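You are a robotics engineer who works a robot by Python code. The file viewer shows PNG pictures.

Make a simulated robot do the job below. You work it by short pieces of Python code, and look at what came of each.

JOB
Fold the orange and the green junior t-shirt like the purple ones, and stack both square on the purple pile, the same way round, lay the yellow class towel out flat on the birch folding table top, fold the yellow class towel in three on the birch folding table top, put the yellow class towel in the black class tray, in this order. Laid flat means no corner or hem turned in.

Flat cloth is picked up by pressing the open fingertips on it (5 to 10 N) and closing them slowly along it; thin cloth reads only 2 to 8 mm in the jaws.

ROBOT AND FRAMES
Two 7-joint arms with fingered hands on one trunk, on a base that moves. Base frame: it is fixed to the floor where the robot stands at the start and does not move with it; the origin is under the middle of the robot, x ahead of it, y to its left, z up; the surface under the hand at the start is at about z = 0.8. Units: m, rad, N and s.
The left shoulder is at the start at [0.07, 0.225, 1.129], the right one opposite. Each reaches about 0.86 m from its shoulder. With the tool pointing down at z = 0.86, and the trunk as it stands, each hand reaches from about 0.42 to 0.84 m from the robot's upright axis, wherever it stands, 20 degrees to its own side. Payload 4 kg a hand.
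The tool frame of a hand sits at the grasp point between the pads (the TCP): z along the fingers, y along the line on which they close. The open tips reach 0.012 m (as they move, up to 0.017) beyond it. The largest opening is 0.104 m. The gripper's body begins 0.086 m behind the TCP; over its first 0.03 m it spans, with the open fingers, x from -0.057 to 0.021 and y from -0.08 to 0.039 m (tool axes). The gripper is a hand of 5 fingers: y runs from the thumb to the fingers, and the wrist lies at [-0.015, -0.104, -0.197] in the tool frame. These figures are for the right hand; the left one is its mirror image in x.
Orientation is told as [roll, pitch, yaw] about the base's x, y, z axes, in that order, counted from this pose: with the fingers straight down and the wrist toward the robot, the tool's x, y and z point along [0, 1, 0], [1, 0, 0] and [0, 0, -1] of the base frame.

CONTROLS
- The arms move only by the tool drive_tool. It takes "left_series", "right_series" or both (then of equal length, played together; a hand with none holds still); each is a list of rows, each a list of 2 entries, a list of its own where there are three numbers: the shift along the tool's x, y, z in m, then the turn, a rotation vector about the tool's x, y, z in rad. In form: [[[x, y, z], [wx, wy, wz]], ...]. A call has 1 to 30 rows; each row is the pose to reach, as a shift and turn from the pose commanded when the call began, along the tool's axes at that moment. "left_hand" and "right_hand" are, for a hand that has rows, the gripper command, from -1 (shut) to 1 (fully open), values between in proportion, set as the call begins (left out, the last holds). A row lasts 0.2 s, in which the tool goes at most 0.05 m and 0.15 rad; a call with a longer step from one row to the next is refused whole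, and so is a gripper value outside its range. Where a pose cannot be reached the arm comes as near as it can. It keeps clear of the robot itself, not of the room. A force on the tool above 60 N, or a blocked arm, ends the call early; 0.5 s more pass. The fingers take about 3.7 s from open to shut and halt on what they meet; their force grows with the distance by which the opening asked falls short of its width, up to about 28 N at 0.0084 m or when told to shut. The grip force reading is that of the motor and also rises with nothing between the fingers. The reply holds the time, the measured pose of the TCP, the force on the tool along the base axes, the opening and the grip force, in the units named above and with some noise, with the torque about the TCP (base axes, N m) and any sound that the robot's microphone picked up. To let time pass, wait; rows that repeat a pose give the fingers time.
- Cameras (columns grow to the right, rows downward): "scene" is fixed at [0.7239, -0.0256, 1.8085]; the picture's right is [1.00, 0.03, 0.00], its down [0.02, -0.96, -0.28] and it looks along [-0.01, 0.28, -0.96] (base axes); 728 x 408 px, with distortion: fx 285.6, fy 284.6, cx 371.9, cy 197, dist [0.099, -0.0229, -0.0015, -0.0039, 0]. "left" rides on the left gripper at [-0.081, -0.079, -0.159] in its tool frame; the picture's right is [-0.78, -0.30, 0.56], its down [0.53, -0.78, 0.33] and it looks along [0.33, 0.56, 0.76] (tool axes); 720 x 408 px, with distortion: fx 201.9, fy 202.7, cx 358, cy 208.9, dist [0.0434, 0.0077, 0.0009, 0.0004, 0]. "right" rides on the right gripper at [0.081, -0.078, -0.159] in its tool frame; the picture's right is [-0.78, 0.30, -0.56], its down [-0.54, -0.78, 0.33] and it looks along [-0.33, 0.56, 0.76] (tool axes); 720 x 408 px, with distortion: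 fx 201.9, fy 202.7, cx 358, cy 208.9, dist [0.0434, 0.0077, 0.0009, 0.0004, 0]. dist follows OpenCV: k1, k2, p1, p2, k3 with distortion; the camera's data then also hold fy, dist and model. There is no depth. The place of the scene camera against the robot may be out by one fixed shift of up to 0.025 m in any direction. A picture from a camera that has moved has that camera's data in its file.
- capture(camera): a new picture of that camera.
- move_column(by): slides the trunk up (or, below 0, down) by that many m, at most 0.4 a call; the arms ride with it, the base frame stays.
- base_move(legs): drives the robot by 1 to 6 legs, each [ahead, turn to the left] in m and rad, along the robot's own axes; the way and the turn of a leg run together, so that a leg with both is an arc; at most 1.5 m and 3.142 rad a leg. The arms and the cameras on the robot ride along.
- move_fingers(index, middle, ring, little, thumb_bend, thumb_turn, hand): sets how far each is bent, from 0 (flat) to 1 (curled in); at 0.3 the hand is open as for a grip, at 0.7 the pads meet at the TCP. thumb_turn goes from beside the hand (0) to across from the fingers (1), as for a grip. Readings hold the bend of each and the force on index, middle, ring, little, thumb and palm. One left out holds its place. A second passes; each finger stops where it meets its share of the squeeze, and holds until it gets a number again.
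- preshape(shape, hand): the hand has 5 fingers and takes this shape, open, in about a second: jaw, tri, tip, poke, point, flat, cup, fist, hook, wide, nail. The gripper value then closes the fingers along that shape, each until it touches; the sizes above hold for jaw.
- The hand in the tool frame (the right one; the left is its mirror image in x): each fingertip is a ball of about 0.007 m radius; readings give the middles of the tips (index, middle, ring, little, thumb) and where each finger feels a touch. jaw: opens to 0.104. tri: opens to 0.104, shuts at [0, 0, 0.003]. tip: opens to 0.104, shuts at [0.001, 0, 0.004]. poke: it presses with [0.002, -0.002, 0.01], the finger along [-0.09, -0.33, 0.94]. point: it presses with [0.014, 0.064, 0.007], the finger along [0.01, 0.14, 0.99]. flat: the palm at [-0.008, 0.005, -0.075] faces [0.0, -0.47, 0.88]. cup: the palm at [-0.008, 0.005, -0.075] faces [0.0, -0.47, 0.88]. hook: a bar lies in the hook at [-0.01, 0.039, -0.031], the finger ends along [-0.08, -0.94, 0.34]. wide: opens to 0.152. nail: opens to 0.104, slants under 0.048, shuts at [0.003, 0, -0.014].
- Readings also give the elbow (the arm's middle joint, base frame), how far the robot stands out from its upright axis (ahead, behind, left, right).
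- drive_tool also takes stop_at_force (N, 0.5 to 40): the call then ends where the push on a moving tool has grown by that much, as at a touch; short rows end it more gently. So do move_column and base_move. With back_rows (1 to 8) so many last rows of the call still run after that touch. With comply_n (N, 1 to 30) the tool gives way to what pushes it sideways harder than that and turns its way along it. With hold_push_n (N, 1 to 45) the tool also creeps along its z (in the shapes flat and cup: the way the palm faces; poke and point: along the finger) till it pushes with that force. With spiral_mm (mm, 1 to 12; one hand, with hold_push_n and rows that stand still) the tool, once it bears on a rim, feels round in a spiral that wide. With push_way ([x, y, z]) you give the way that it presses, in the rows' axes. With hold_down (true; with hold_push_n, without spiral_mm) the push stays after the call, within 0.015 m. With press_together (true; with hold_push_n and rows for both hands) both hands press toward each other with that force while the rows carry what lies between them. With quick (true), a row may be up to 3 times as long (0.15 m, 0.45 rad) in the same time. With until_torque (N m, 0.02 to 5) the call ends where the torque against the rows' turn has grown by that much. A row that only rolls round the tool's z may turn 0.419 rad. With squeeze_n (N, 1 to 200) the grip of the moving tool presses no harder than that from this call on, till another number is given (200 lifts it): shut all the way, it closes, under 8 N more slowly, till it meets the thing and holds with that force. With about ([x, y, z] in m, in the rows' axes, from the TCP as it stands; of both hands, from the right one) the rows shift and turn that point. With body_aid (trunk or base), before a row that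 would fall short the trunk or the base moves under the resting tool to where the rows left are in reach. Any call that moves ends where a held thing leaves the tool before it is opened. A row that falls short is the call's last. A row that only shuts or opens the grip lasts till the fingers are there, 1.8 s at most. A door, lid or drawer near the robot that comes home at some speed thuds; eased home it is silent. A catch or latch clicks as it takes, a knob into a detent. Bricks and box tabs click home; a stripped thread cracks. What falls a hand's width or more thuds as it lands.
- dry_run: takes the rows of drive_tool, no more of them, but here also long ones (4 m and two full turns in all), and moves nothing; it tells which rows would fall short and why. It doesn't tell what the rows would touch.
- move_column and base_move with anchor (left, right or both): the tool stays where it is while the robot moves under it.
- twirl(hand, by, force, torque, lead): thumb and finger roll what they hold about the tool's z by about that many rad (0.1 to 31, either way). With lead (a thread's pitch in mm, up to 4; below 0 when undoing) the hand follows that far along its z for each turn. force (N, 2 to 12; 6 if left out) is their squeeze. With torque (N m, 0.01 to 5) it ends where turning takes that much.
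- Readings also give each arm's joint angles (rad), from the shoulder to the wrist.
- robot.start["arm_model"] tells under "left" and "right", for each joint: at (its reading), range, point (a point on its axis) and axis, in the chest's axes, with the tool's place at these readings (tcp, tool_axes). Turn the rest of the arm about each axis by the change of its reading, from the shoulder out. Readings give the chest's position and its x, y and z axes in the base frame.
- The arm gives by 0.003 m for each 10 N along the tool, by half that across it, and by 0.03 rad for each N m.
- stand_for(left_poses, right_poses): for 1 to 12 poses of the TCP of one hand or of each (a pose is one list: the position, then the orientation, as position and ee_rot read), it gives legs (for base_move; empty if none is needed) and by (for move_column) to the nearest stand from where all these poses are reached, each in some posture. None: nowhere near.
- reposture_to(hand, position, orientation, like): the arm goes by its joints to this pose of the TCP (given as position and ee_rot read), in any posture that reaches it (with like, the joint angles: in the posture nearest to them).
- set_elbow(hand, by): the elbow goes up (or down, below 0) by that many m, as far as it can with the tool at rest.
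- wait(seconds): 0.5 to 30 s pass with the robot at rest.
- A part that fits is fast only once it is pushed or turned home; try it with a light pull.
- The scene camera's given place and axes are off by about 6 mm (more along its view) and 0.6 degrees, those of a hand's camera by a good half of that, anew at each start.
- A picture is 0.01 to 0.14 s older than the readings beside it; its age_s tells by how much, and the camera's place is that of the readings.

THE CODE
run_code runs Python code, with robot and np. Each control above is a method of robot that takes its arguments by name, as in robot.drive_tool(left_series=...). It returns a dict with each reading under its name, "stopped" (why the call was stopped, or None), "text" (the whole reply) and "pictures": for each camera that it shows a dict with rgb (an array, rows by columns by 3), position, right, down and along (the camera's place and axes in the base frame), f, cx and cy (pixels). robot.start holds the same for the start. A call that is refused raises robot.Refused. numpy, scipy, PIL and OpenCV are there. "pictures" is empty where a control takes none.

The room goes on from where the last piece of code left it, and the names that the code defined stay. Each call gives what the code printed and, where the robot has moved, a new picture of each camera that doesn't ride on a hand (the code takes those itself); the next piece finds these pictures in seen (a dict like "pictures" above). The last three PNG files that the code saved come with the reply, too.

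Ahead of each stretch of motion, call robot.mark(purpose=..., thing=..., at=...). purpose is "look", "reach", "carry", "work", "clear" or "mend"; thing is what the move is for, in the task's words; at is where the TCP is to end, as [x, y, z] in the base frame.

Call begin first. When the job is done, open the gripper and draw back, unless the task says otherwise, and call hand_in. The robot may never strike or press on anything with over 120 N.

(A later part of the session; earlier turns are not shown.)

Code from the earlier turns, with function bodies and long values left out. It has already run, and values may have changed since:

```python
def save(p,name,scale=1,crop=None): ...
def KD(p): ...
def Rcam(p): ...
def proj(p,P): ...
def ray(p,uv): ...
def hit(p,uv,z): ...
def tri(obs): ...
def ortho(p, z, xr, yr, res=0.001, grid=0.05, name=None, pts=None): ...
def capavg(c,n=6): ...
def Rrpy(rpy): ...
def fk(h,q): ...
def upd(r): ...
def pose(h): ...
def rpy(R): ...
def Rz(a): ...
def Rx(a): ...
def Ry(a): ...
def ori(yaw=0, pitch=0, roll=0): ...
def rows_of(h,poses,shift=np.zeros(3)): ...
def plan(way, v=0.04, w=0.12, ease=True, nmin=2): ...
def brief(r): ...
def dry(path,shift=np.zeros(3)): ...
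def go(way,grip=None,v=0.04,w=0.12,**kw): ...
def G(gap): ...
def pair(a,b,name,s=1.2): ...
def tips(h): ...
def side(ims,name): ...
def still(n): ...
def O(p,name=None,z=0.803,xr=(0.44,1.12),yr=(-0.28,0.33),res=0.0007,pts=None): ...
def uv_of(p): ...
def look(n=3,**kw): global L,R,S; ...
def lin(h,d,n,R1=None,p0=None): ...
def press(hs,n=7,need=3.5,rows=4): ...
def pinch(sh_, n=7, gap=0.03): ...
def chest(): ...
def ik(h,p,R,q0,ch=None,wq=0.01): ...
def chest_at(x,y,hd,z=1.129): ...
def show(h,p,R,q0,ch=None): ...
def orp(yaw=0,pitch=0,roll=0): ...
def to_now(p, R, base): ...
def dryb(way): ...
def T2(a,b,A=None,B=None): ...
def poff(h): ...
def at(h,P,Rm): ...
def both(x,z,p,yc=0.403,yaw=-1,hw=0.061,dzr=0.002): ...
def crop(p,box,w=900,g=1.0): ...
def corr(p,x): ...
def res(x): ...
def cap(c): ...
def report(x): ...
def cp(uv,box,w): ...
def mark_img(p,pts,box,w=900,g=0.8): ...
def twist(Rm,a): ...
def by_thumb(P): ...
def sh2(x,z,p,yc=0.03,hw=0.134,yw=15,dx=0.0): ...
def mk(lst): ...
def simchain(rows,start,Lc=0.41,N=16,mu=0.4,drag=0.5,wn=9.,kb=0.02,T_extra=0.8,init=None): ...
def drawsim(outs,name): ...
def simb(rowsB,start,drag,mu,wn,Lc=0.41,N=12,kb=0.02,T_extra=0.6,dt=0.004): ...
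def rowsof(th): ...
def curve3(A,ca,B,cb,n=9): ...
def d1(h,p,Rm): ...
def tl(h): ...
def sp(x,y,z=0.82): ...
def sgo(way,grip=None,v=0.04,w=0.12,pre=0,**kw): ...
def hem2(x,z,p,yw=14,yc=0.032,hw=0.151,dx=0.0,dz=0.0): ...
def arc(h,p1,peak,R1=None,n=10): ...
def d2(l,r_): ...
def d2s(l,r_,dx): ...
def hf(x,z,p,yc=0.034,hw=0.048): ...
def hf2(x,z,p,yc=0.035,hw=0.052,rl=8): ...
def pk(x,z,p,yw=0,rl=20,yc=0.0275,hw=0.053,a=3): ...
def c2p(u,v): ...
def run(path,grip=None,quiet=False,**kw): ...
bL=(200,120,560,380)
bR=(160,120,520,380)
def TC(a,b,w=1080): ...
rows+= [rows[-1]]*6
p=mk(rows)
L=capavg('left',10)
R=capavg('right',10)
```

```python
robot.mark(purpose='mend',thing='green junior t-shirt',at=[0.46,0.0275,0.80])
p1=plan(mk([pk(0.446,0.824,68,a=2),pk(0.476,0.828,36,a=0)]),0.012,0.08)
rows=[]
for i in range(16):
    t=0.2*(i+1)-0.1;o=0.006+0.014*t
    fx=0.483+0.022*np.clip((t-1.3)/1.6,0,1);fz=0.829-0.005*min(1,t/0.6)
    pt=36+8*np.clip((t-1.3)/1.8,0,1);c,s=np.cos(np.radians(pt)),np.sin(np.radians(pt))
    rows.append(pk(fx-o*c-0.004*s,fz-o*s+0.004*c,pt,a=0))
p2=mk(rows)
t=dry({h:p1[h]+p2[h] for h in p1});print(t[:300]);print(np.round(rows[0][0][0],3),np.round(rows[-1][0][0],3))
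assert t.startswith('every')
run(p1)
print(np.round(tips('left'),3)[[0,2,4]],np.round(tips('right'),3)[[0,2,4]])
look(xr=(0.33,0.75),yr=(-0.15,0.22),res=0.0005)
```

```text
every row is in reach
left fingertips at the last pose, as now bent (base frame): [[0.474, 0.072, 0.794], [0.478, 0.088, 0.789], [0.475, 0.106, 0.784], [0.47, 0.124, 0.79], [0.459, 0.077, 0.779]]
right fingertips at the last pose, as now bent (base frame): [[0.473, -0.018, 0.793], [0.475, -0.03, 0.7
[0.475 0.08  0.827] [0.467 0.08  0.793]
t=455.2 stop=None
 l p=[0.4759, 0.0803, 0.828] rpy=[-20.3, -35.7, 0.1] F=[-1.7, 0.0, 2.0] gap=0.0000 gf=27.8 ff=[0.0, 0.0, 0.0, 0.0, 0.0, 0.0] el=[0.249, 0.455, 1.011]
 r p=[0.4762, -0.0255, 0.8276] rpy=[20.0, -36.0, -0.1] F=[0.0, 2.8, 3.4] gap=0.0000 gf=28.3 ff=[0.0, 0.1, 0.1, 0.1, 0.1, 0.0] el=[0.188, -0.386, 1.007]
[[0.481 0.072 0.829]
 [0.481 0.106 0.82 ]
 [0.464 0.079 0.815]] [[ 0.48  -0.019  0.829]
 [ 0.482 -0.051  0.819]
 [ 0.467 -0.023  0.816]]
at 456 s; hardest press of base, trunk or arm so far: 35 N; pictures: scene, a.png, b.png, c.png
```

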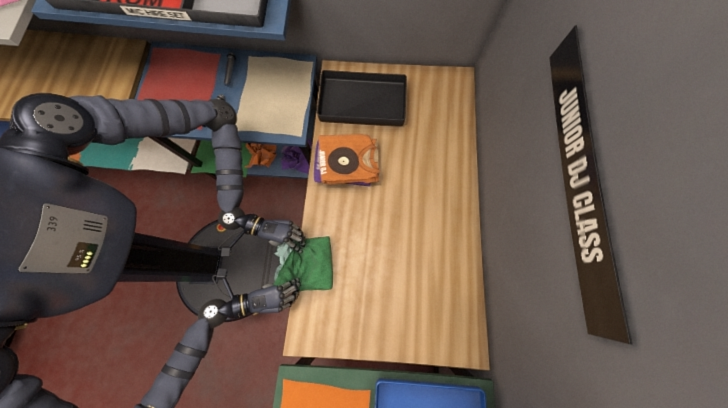

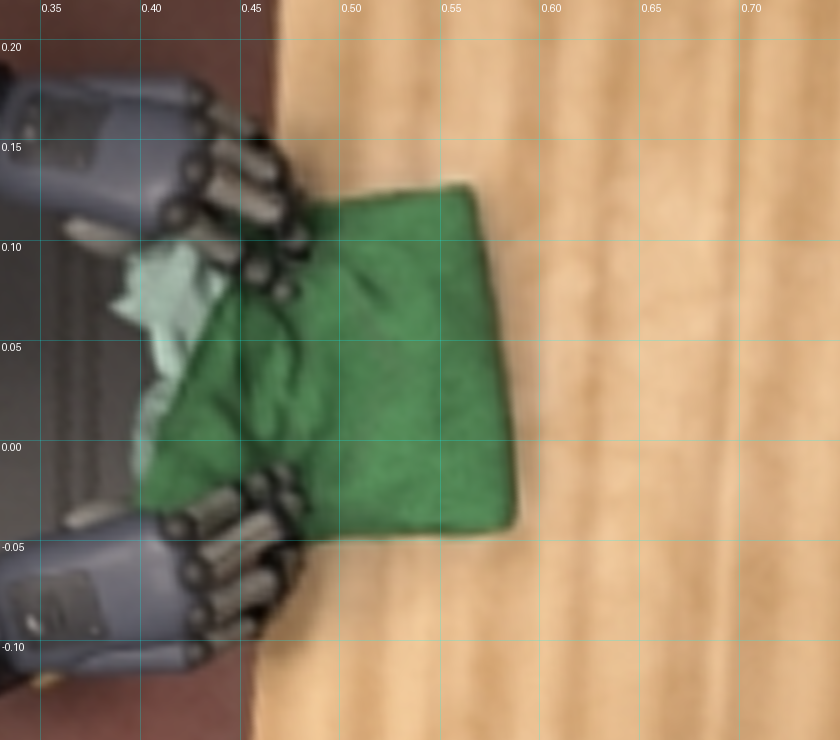

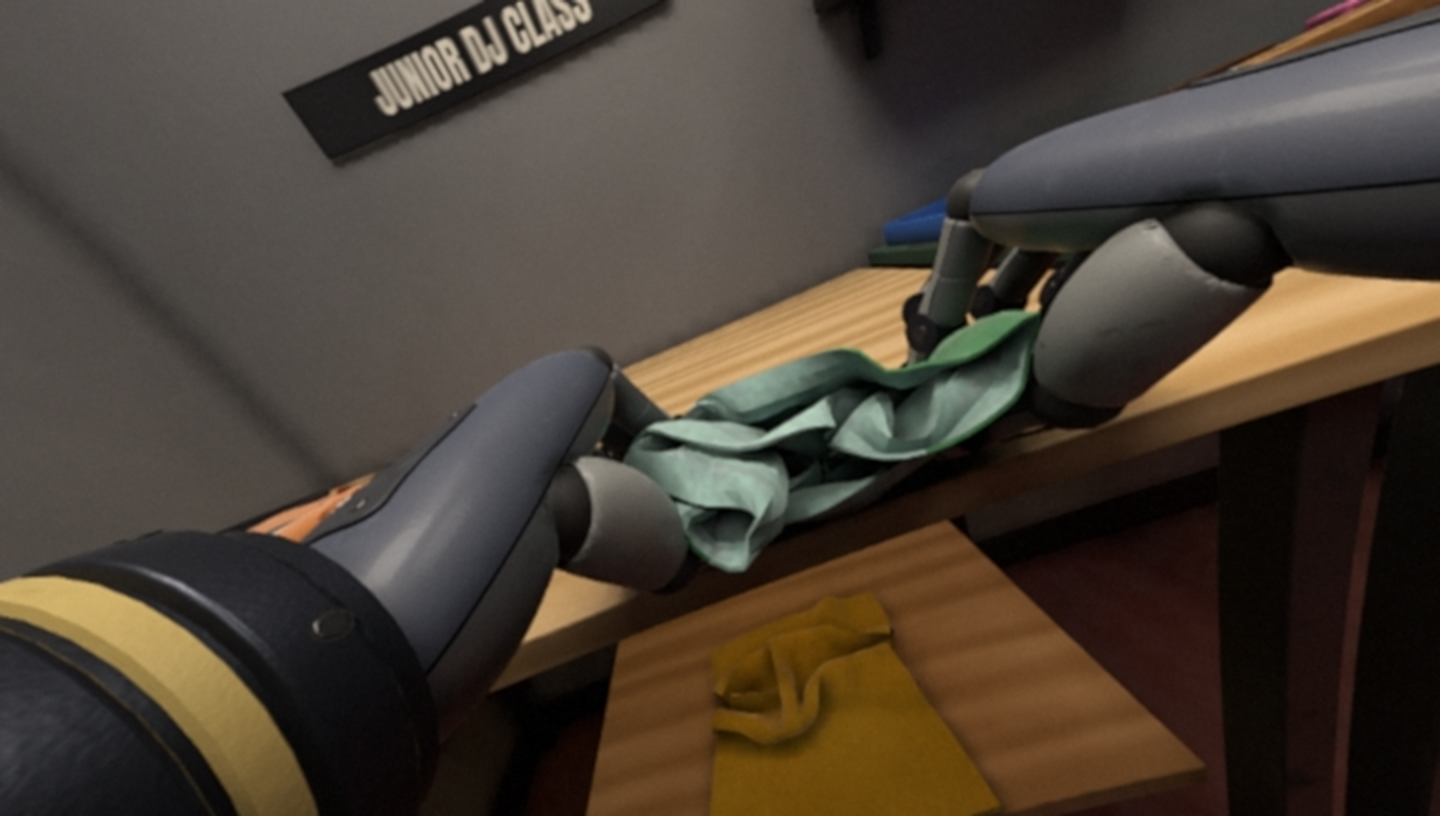

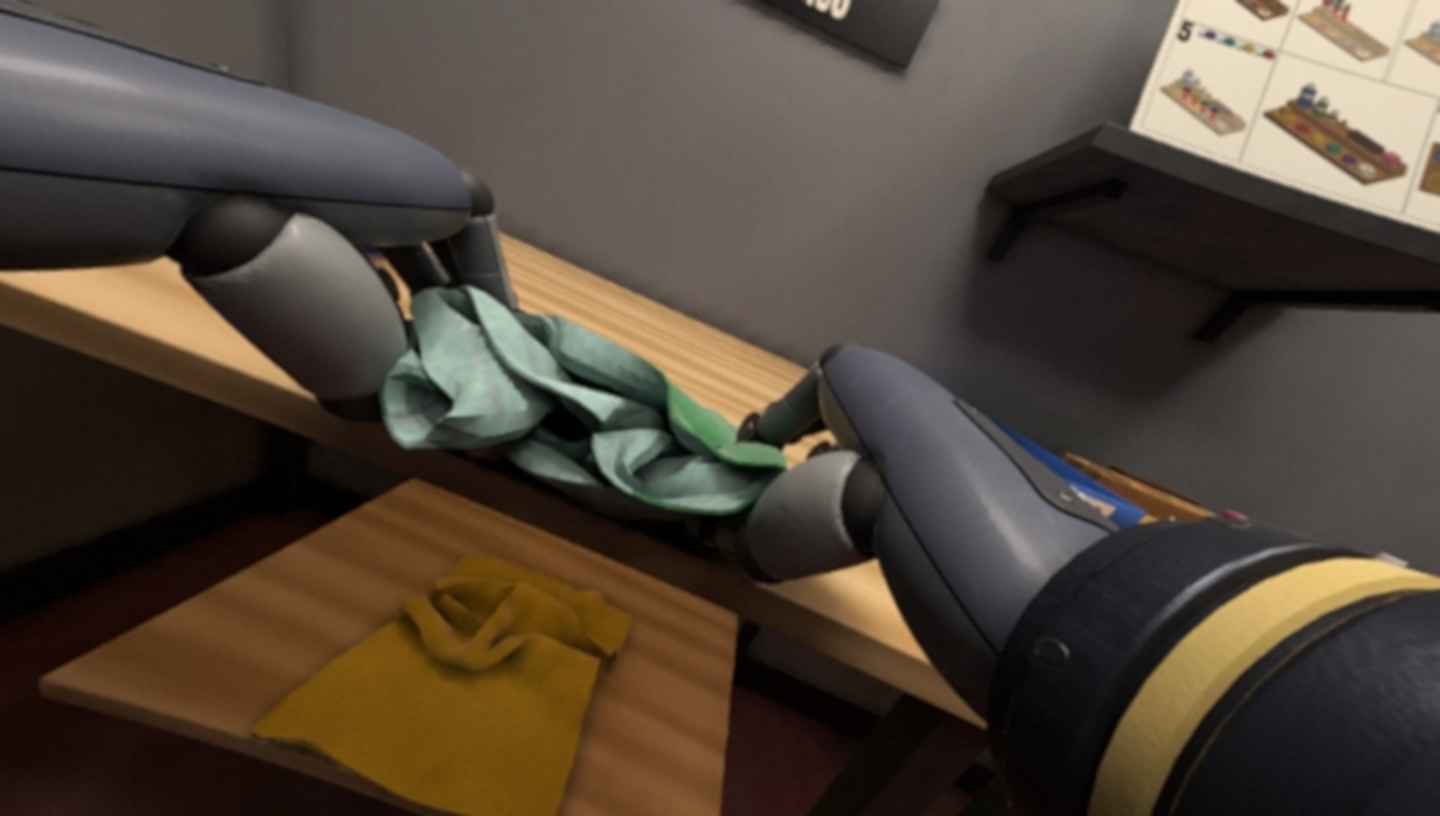

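```python
Ltow4,Rtow4=L,R
rows=[]
for i in range(17):
    t=0.2*(i+1)-0.1;o=min(0.006+0.014*t,0.051)
    fx=0.483+0.026*np.clip((t-1.3)/1.7,0,1);fz=0.829-0.002*min(1,t/0.6)
    pt=36+10*np.clip((t-1.3)/1.8,0,1);c,s=np.cos(np.radians(pt)),np.sin(np.radians(pt))
    rows.append(pk(fx-o*c-0.004*s,fz-o*s+0.004*c,pt,a=-2*np.clip((t-1.3)/1.7,0,1)))
p2=mk(rows);assert dry(p2).startswith('every')
run(p2,grip={'left':G(0.088),'right':G(0.088)})
print(np.round(tips('left'),3)[[0,2,4]],np.round(tips('right'),3)[[0,2,4]])
look(xr=(0.33,0.75),yr=(-0.15,0.22),res=0.0005)
crop(L,(200,120,560,380),1080,0.6).save('b.png');crop(R,(160,120,520,380),1080,0.6).save('c.png')
```

```text
t=460.2 stop=None
 l p=[0.4731, 0.08, 0.7923] rpy=[-20.1, -46.0, -2.2] F=[0.3, -0.9, 2.7] gap=0.0884 gf=0.0 ff=[0.0, 0.0, 0.0, 0.0, 0.1, 0.0] el=[0.236, 0.44, 0.991]
 r p=[0.4689, -0.0256, 0.7929] rpy=[19.8, -45.9, -1.8] F=[-0.7, 3.2, 3.2] gap=0.0884 gf=0.0 ff=[0.0, 0.0, 0.1, 0.1, 0.0, 0.0] el=[0.173, -0.364, 0.981]
[[0.51  0.071 0.829]
 [0.517 0.104 0.823]
 [0.439 0.08  0.753]] [[ 0.506 -0.019  0.828]
 [ 0.51  -0.054  0.824]
 [ 0.435 -0.024  0.754]]
at 460 s; hardest press of base, trunk or arm so far: 35 N; pictures: scene, a.png, b.png, c.png
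```

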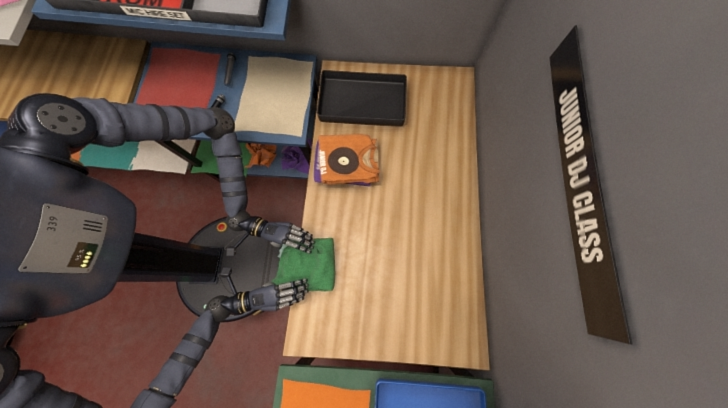

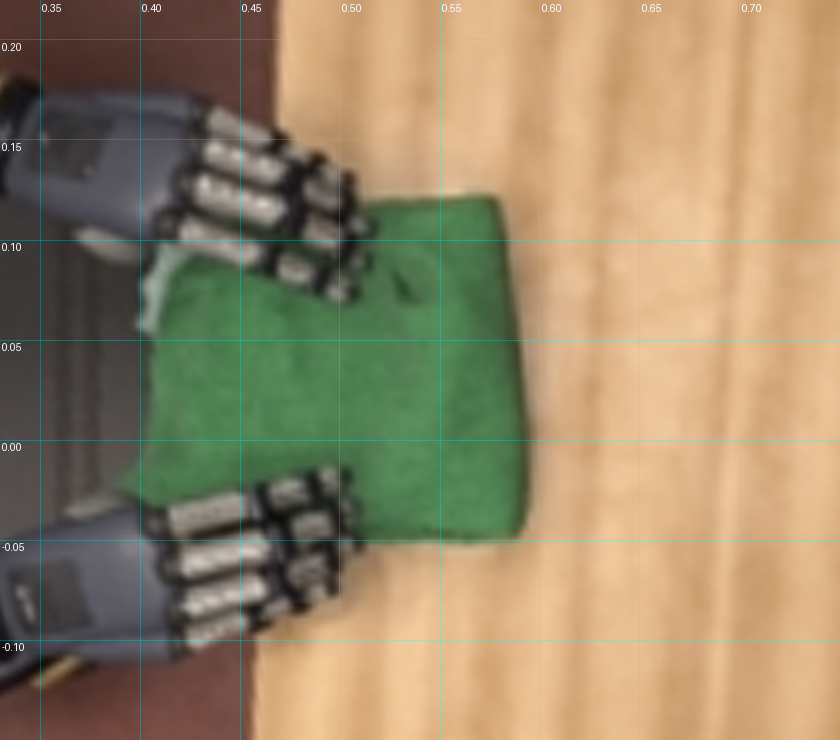

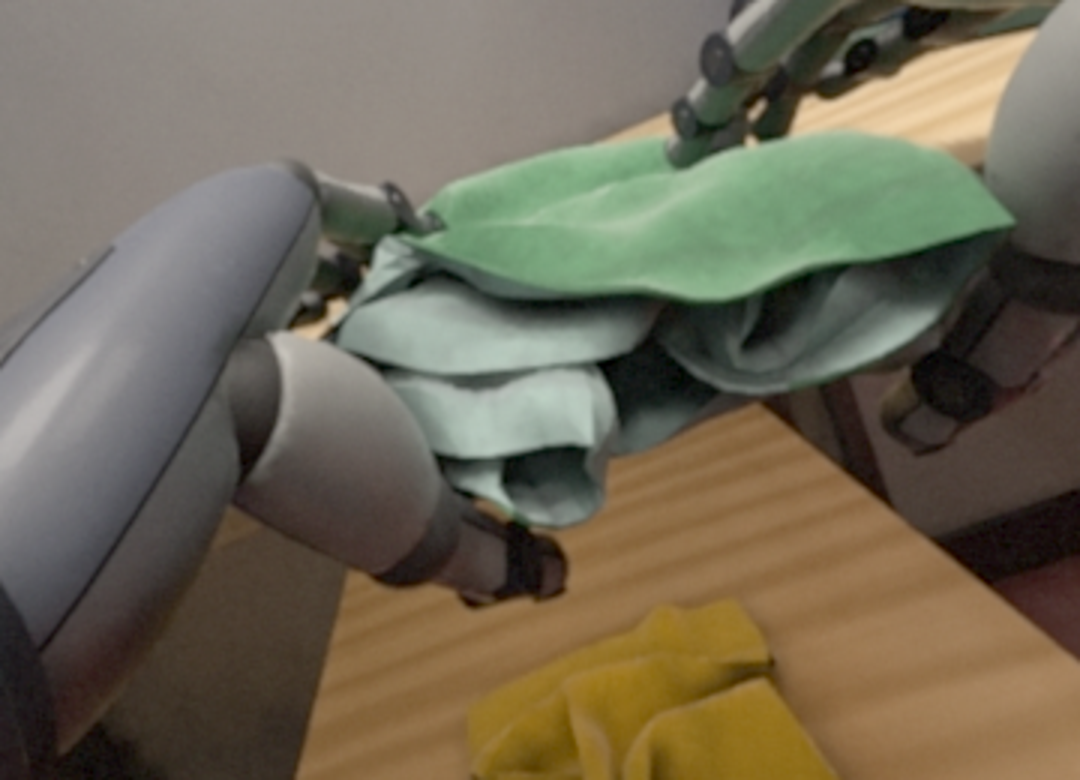

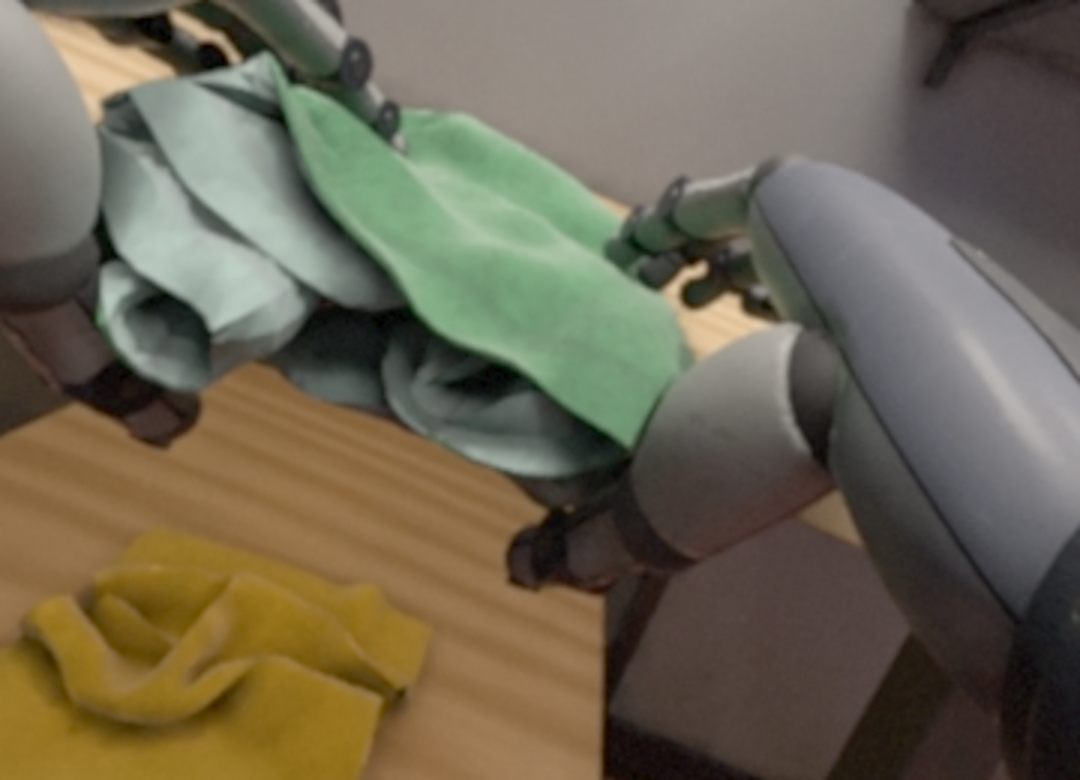

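```python
def fp(fx,fz,pt,o=0.059,a=-2,**kw):
    c,s=np.cos(np.radians(pt)),np.sin(np.radians(pt))
    return pk(fx-o*c-0.004*s,fz-o*s+0.004*c,pt,a=a,**kw)
robot.mark(purpose='mend',thing='green junior t-shirt',at=[0.46,0.0275,0.768])
sgo(mk([fp(0.507,0.823,52,0.056),fp(0.482,0.822,72)]),grip={'left':1,'right':1},v=0.008,w=0.06)
print(np.round(tips('left'),3)[[0,2,4]],np.round(tips('right'),3)[[0,2,4]])
look(xr=(0.33,0.75),yr=(-0.15,0.22),res=0.0005)
crop(L,(200,120,560,380),1080,0.5).save('b.png');crop(R,(160,120,520,380),1080,0.5).save('c.png')
```

```text
t=462.8 stop=None
 l p=[0.462, 0.0809, 0.7672] rpy=[-18.6, -72.0, -3.1] F=[0.6, 0.6, 4.2] gap=0.1040 gf=0.1 ff=[0.1, 0.1, 0.1, 0.0, 0.0, 0.1] el=[0.22, 0.378, 0.95]
 r p=[0.4577, -0.0254, 0.7666] rpy=[20.6, -71.8, -2.5] F=[0.3, 5.1, 3.6] gap=0.0970 gf=0.1 ff=[0.0, 0.1, 0.0, 0.0, 0.0, 0.0] el=[0.169, -0.304, 0.943]
[[0.48  0.074 0.823]
 [0.491 0.107 0.821]
 [0.446 0.082 0.711]] [[ 0.477 -0.02   0.824]
 [ 0.484 -0.052  0.821]
 [ 0.441 -0.024  0.71 ]]
at 463 s; hardest press of base, trunk or arm so far: 35 N; pictures: scene, a.png, b.png, c.png
```

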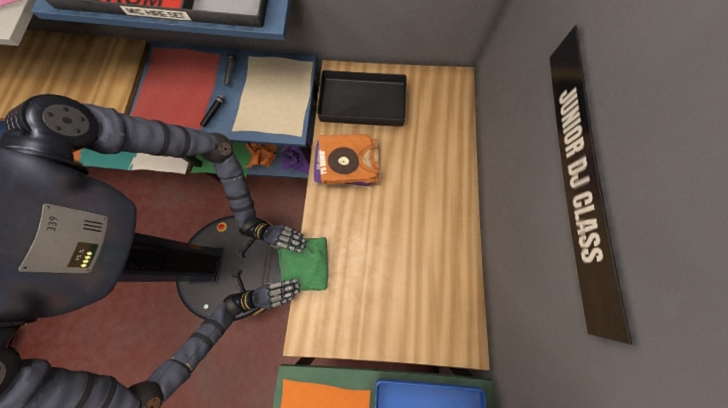

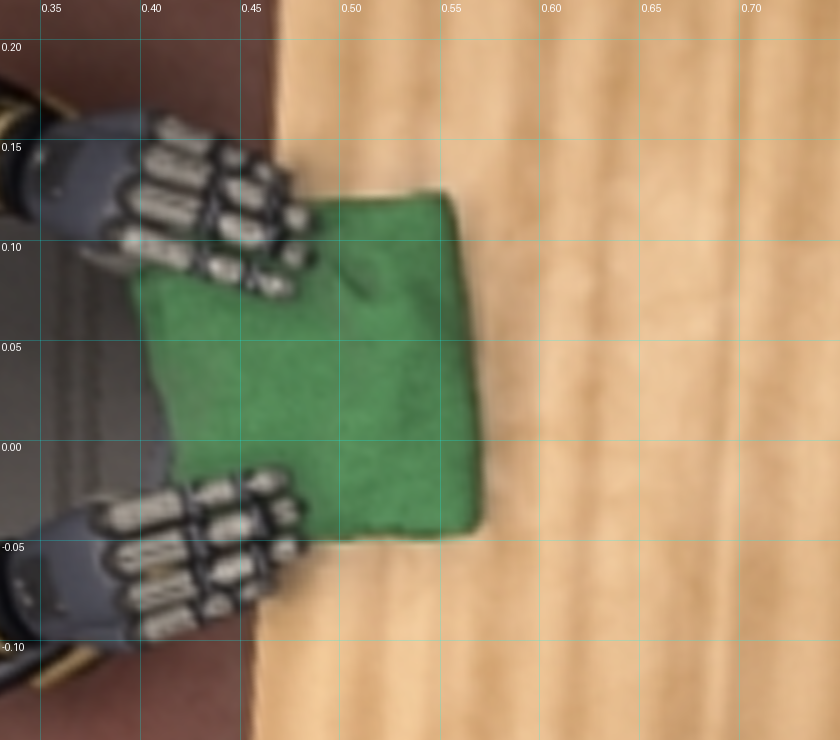

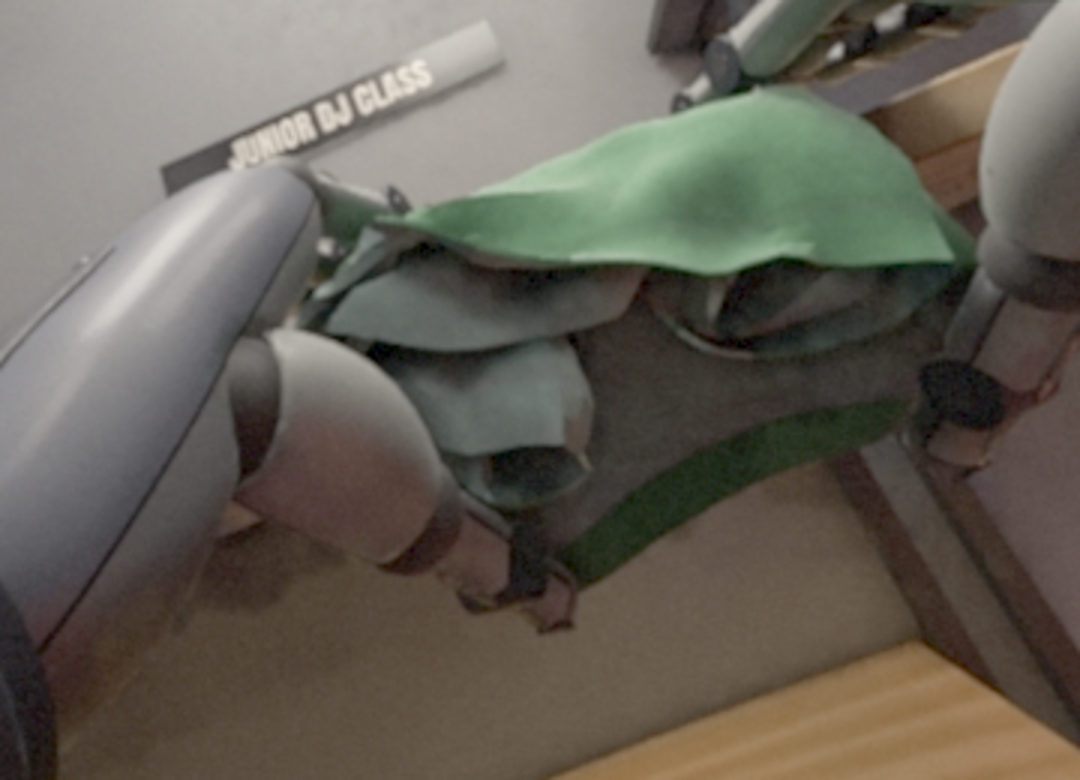

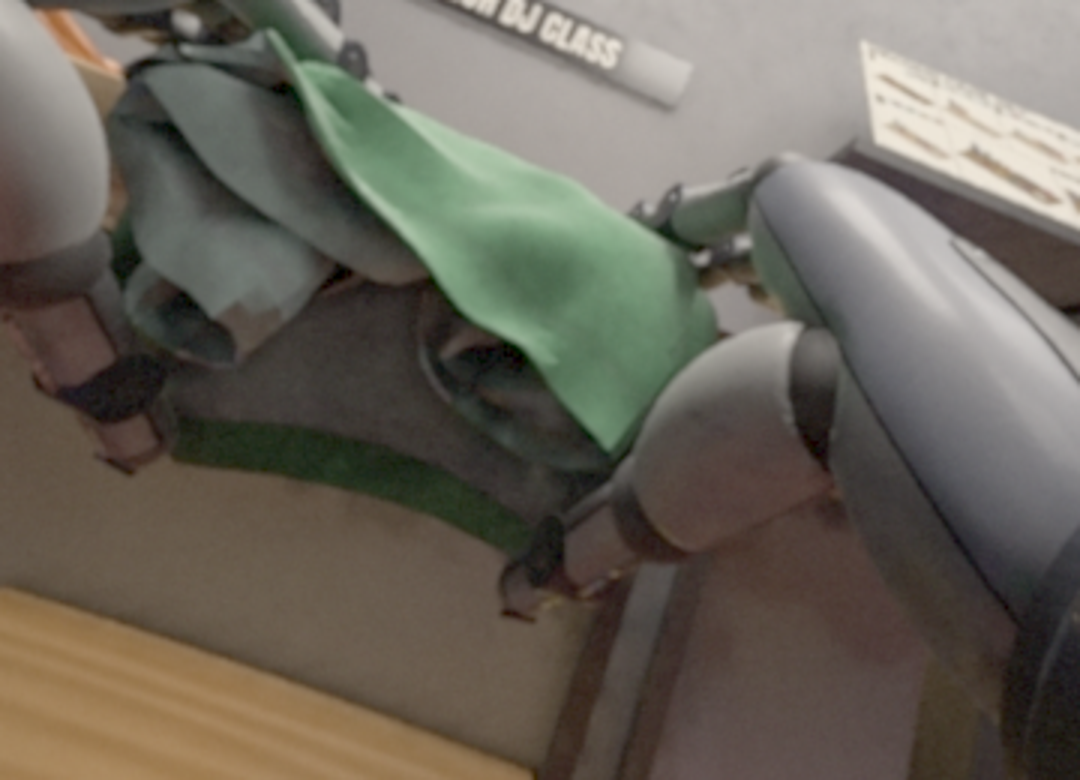

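```python
robot.mark(purpose='mend',thing='green junior t-shirt',at=[0.478,0.0275,0.776])
sgo(mk([fp(0.483,0.819,69),fp(0.520,0.820,52,a=-3.5)]),v=0.007,w=0.05)
print(np.round(tips('left'),3)[[0,2,4]],np.round(tips('right'),3)[[0,2,4]])
look(xr=(0.33,0.75),yr=(-0.15,0.22),res=0.0005)
crop(L,(200,120,560,380),1080,0.5).save('b.png');crop(R,(160,120,520,380),1080,0.5).save('c.png')
```

```text
t=466.0 stop=None
 l p=[0.4832, 0.0805, 0.7768] rpy=[-20.1, -52.5, -3.7] F=[-0.2, 1.3, 4.4] gap=0.1040 gf=0.2 ff=[0.0, 0.1, 0.1, 0.0, 0.0, 0.0] el=[0.238, 0.425, 0.983]
 r p=[0.4773, -0.0253, 0.7764] rpy=[19.6, -52.4, -3.0] F=[-0.9, 3.0, 3.2] gap=0.0993 gf=0.1 ff=[0.0, 0.1, 0.1, 0.0, 0.0, 0.1] el=[0.173, -0.343, 0.966]
[[0.518 0.072 0.825]
 [0.529 0.105 0.818]
 [0.449 0.083 0.729]] [[ 0.514 -0.021  0.822]
 [ 0.519 -0.053  0.819]
 [ 0.443 -0.023  0.728]]
at 466 s; hardest press of base, trunk or arm so far: 35 N; pictures: scene, a.png, b.png, c.png
```

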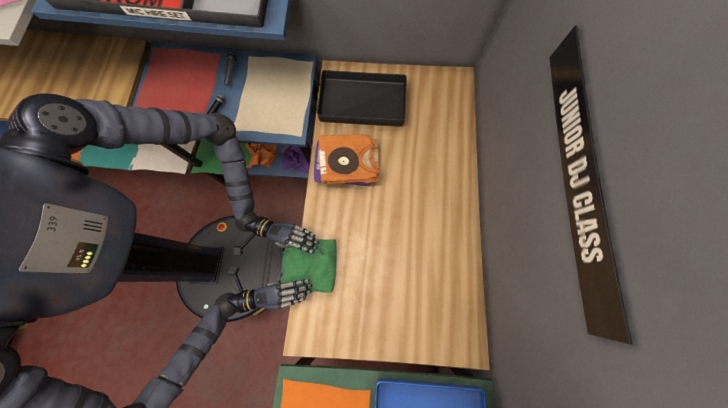

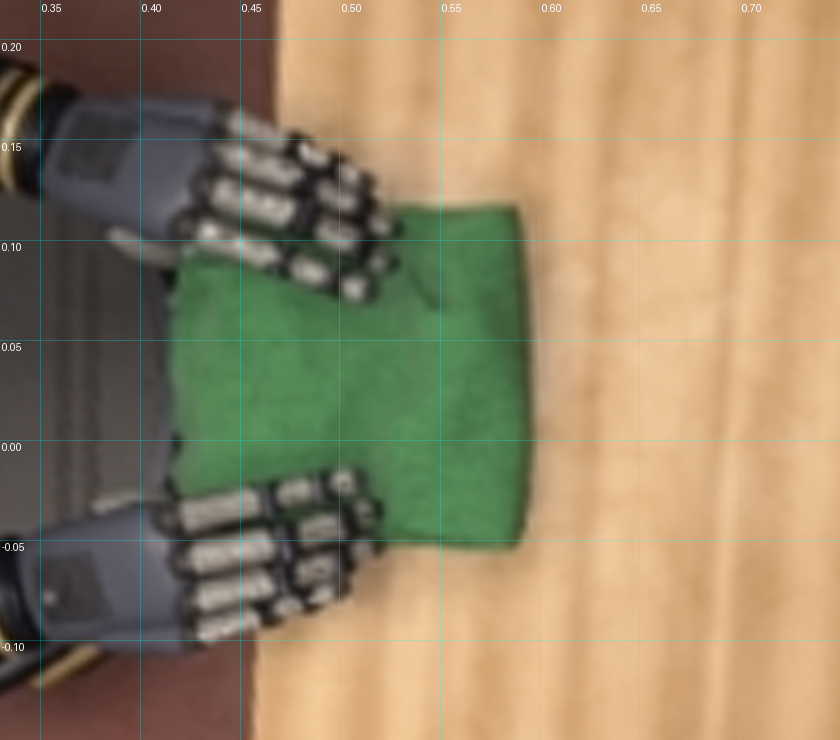

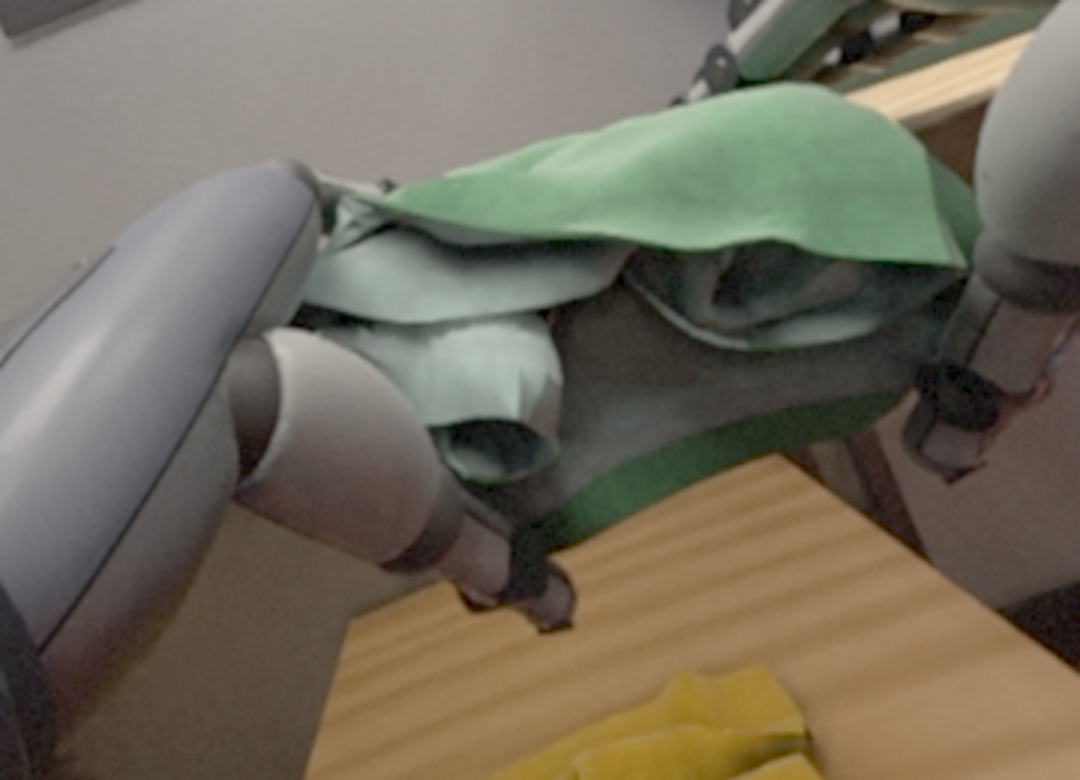

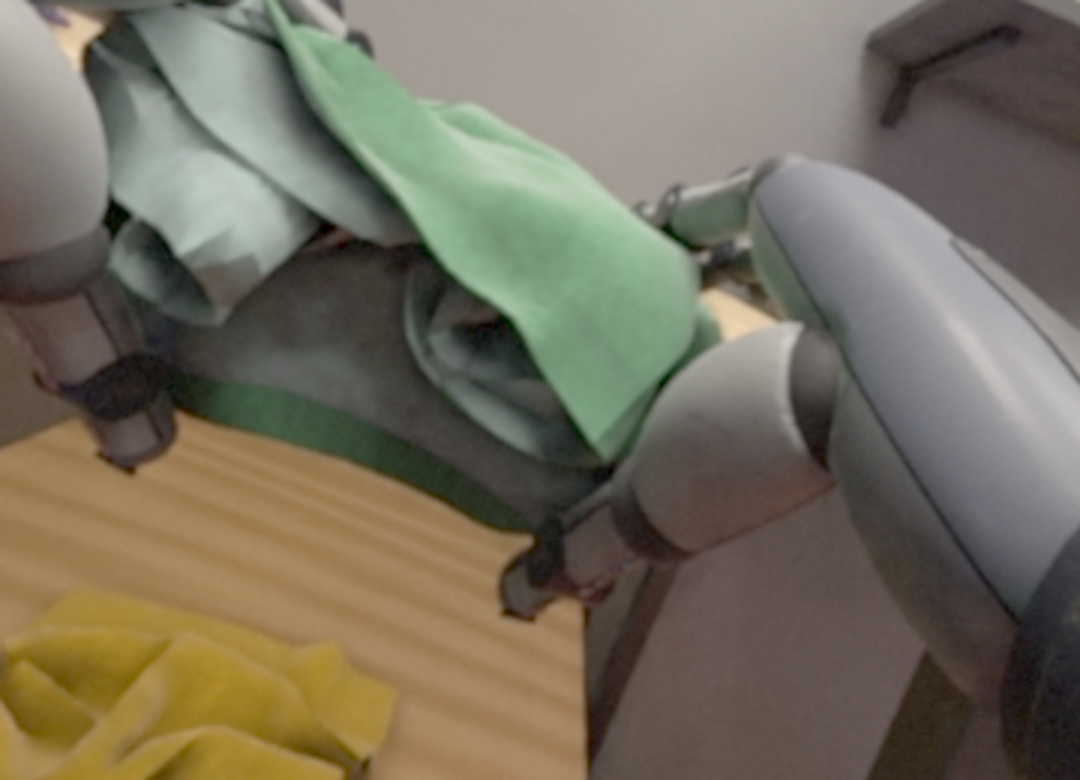

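```python
TC((965,265),(600,457));TC((380,205),(283,28));TC((770,240),(510,315));TC((905,398),(530,533));TC((545,553),(175,408));TC((700,485),(350,460))
bL2=bL
```

```text
[ 0.412 -0.02   0.779] [array([0.9, 1.3]), array([ 0.5, -1.4])]
[0.437 0.081 0.836] [array([0.6, 1.3]), array([ 0.4, -1.4])]
[0.419 0.009 0.797] [array([0.1, 0.1]), array([ 0.1, -0.1])]
[ 0.442 -0.018  0.743] [array([0.9, 1.3]), array([ 0.5, -1.4])]
[0.453 0.079 0.737] [array([0.6, 1.6]), array([ 1.1, -1.5])]
[0.455 0.034 0.737] [array([0. , 0.1]), array([ 0.1, -0.1])]
at 466 s; hardest press of base, trunk or arm so far: 35 N; pictures: none, as the robot has not moved
```

```python
kw=dict(yc=0.028,hw=0.052)
A=[fp(0.515,0.829,60,a=-3,**kw),fp(0.503,0.836,74,a=-2,**kw),fp(0.484,0.842,92,a=-1,**kw)]
print([np.round(a[0][0],3) for a in A])
from scipy.interpolate import PchipInterpolator as PC
ts=[0,1.0,1.7,2.4,3.0,4.0];V=np.array([[A[-1][0][0][0]-0.001,0.783,92],[0.474,0.793,93],[0.457,0.797,91],[0.443,0.803,86],[0.440,0.808,82],[0.440,0.809,80]])
f=PC(ts,V);rows=[pk(*f(0.2*(i+1)),a=-1,**kw) for i in range(20)]
for t in np.arange(0,4,0.4):
    x,z,p_=f(t);o=max(0.009,0.059-0.014*t);c,s=np.cos(np.radians(p_)),np.sin(np.radians(p_))
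    print(round(t,1),'thumb',round(x-o*c+0.003,3),round(z-o*s,3),'fingers',round(x+o*c+0.003,3),round(z+o*s,3))
p1=plan(mk(A),0.012,0.08);p2=mk(rows)
t=dry({h:p1[h]+p2[h] for h in p1});print(t[:400])
if t.startswith('every'):
    robot.mark(purpose='reach',thing='green junior t-shirt',at=[0.482,0.028,0.783])
    run(p1)
    print(np.round(tips('left'),3)[[0,2,4]],np.round(tips('right'),3)[[0,2,4]])
    look(xr=(0.33,0.75),yr=(-0.15,0.22),res=0.0005)
    crop(L,(200,120,560,380),1080,0.5).save('b.png');crop(R,(160,120,520,380),1080,0.5).save('c.png')
```

```text
[array([0.485, 0.08 , 0.78 ]), array([0.485, 0.08 , 0.78 ]), array([0.483, 0.08 , 0.783])]
0.0 thumb 0.487 0.724 fingers 0.483 0.842
0.4 thumb 0.486 0.734 fingers 0.481 0.841
0.8 thumb 0.482 0.744 fingers 0.477 0.839
1.2 thumb 0.475 0.752 fingers 0.471 0.836
1.6 thumb 0.463 0.76 fingers 0.462 0.833
2.0 thumb 0.452 0.768 fingers 0.453 0.83
2.4 thumb 0.444 0.778 fingers 0.448 0.828
2.8 thumb 0.441 0.787 fingers 0.446 0.827
3.2 thumb 0.441 0.794 fingers 0.445 0.822
3.6 thumb 0.441 0.8 fingers 0.445 0.818
every row is in reach
left fingertips at the last pose, as now bent (base frame): [[0.452, 0.073, 0.866], [0.46, 0.088, 0.865], [0.462, 0.106, 0.865], [0.449, 0.126, 0.864], [0.433, 0.079, 0.75]]
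right fingertips at the last pose, as now bent (base frame): [[0.451, -0.018, 0.866], [0.458, -0.033, 0.866], [0.459, -0.051, 0.867], [0.446, -0.071, 0.865], [0.431, -0.023, 0.751]]
t=468.7 stop=None
 l p=[0.4832, 0.0801, 0.7819] rpy=[164.6, -88.7, 174.7] F=[-0.9, -0.3, 3.1] gap=0.1009 gf=0.0 ff=[0.0, 0.0, 0.0, 0.0, 0.0, 0.0] el=[0.22, 0.308, 0.934]
 r p=[0.4813, -0.0241, 0.7827] rpy=[-166.6, -88.4, -174.4] F=[0.3, 5.4, 2.6] gap=0.0993 gf=0.0 ff=[0.0, 0.1, 0.0, 0.0, 0.0, 0.1] el=[0.194, -0.24, 0.93]
[[0.482 0.074 0.841]
 [0.492 0.107 0.842]
 [0.486 0.08  0.723]] [[ 0.48  -0.018  0.841]
 [ 0.488 -0.05   0.843]
 [ 0.485 -0.023  0.724]]
at 469 s; hardest press of base, trunk or arm so far: 35 N; pictures: scene, a.png, b.png, c.png
```

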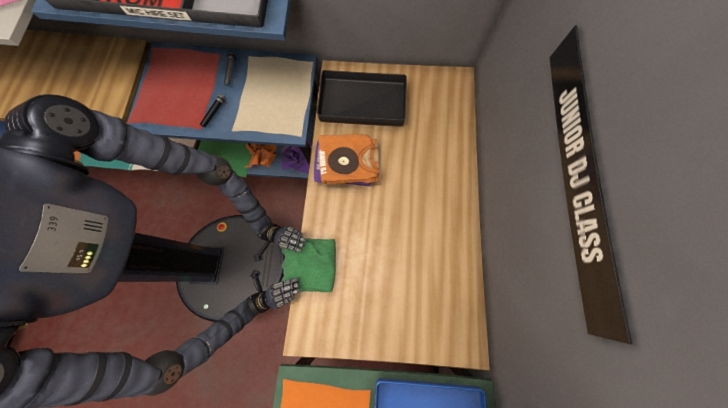

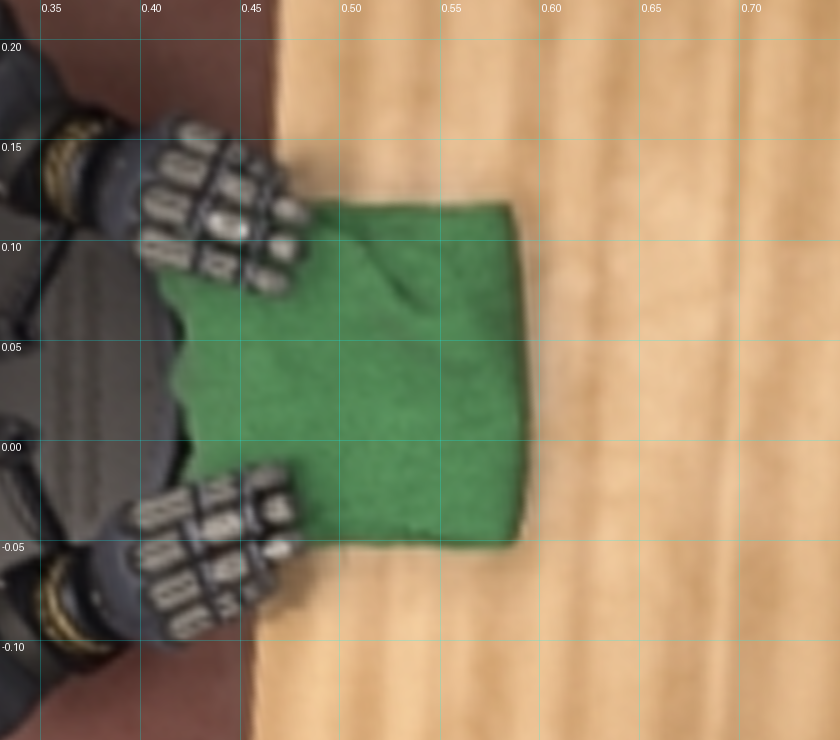

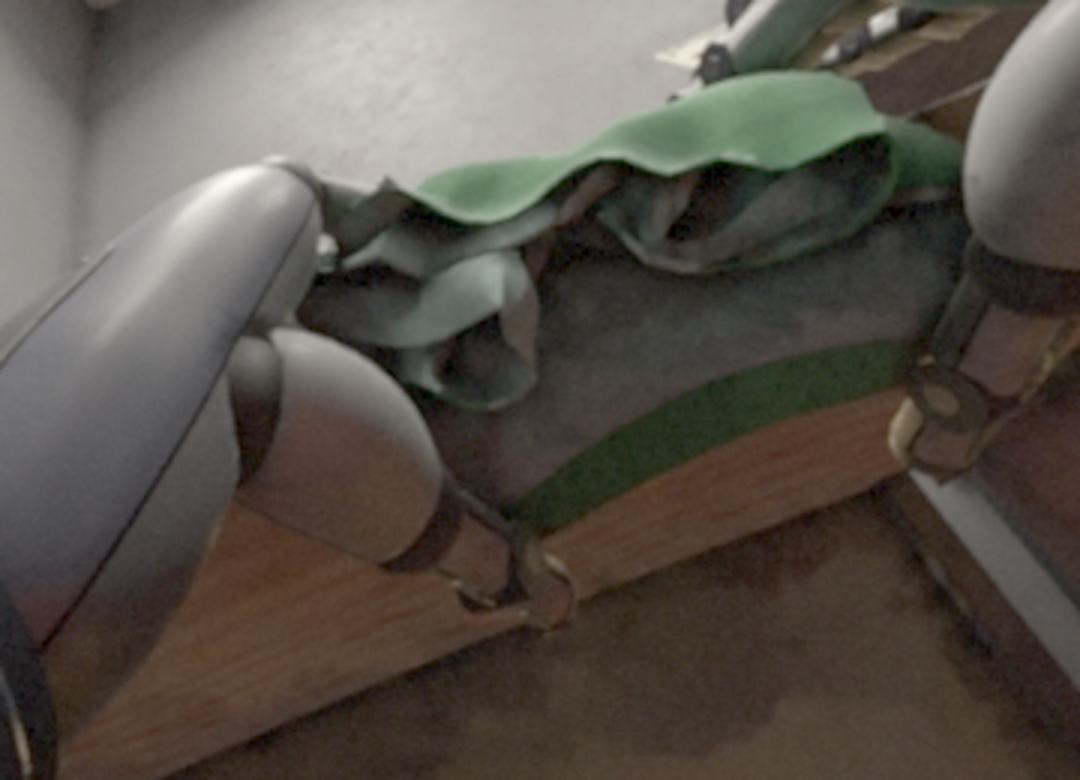

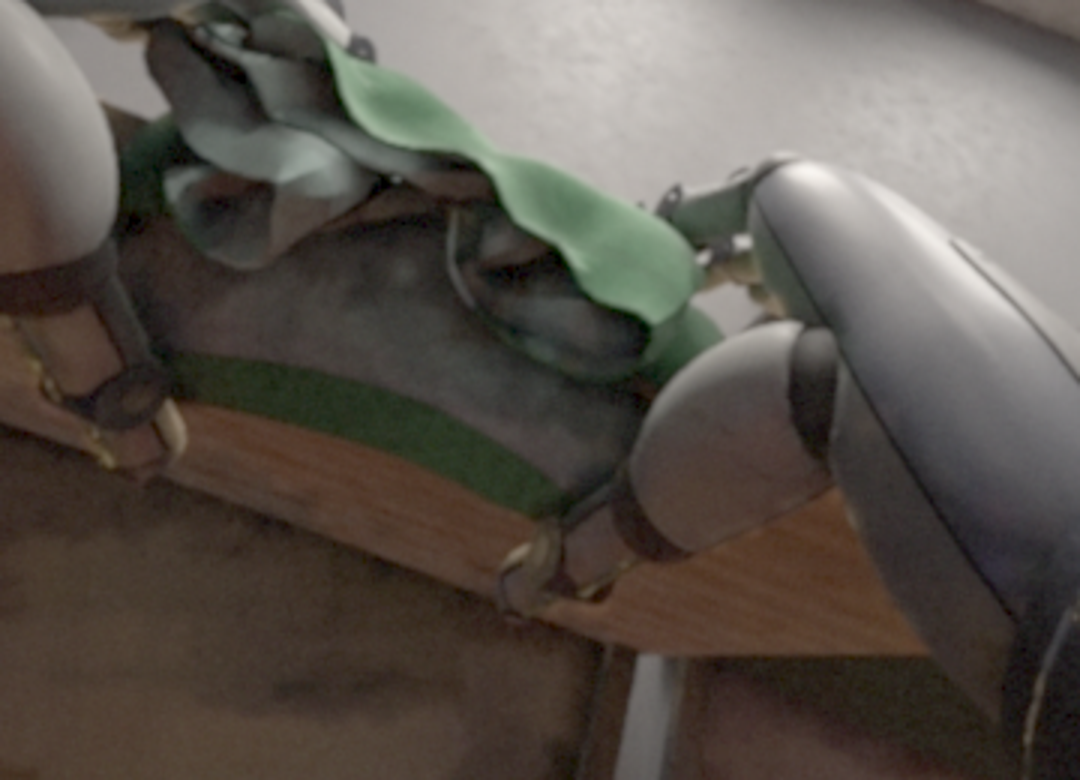

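```python
TC((905,385),(545,520));TC((545,535),(172,400))
kw=dict(yc=0.028,hw=0.052,a=-1)
robot.mark(purpose='reach',thing='green junior t-shirt',at=[0.42,0.028,0.83])
sgo(mk([pk(0.480,0.792,93,**kw),pk(0.450,0.800,95,**kw),pk(0.429,0.814,96,**kw),pk(0.420,0.831,96,**kw)]),v=0.012,w=0.08)
print(np.round(tips('left'),3)[[0,2,4]],np.round(tips('right'),3)[[0,2,4]])
look(xr=(0.33,0.75),yr=(-0.15,0.22),res=0.0005)
crop(L,(200,120,560,380),1080,0.5).save('b.png');crop(R,(160,120,520,380),1080,0.5).save('c.png')
```

```text
[ 0.471 -0.02   0.737] [array([0., 0.]), array([ 0., -0.])]
[0.466 0.073 0.732] [array([0.9, 2.3]), array([ 1.5, -2.1])]
t=471.3 stop=None
 l p=[0.4215, 0.0801, 0.8306] rpy=[161.7, -83.8, 177.6] F=[0.6, 1.1, 1.5] gap=0.1009 gf=0.1 ff=[0.1, 0.1, 0.0, 0.0, 0.0, 0.0] el=[0.21, 0.363, 0.941]
 r p=[0.4193, -0.0242, 0.8306] rpy=[-158.4, -84.1, 177.0] F=[0.5, 5.4, 2.9] gap=0.0993 gf=0.0 ff=[0.0, 0.0, 0.0, 0.1, 0.0, 0.1] el=[0.172, -0.294, 0.94]
[[0.415 0.074 0.889]
 [0.425 0.107 0.891]
 [0.43  0.08  0.772]] [[ 0.414 -0.017  0.889]
 [ 0.421 -0.05   0.891]
 [ 0.427 -0.024  0.772]]
at 471 s; hardest press of base, trunk or arm so far: 35 N; pictures: scene, a.png, b.png, c.png
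```

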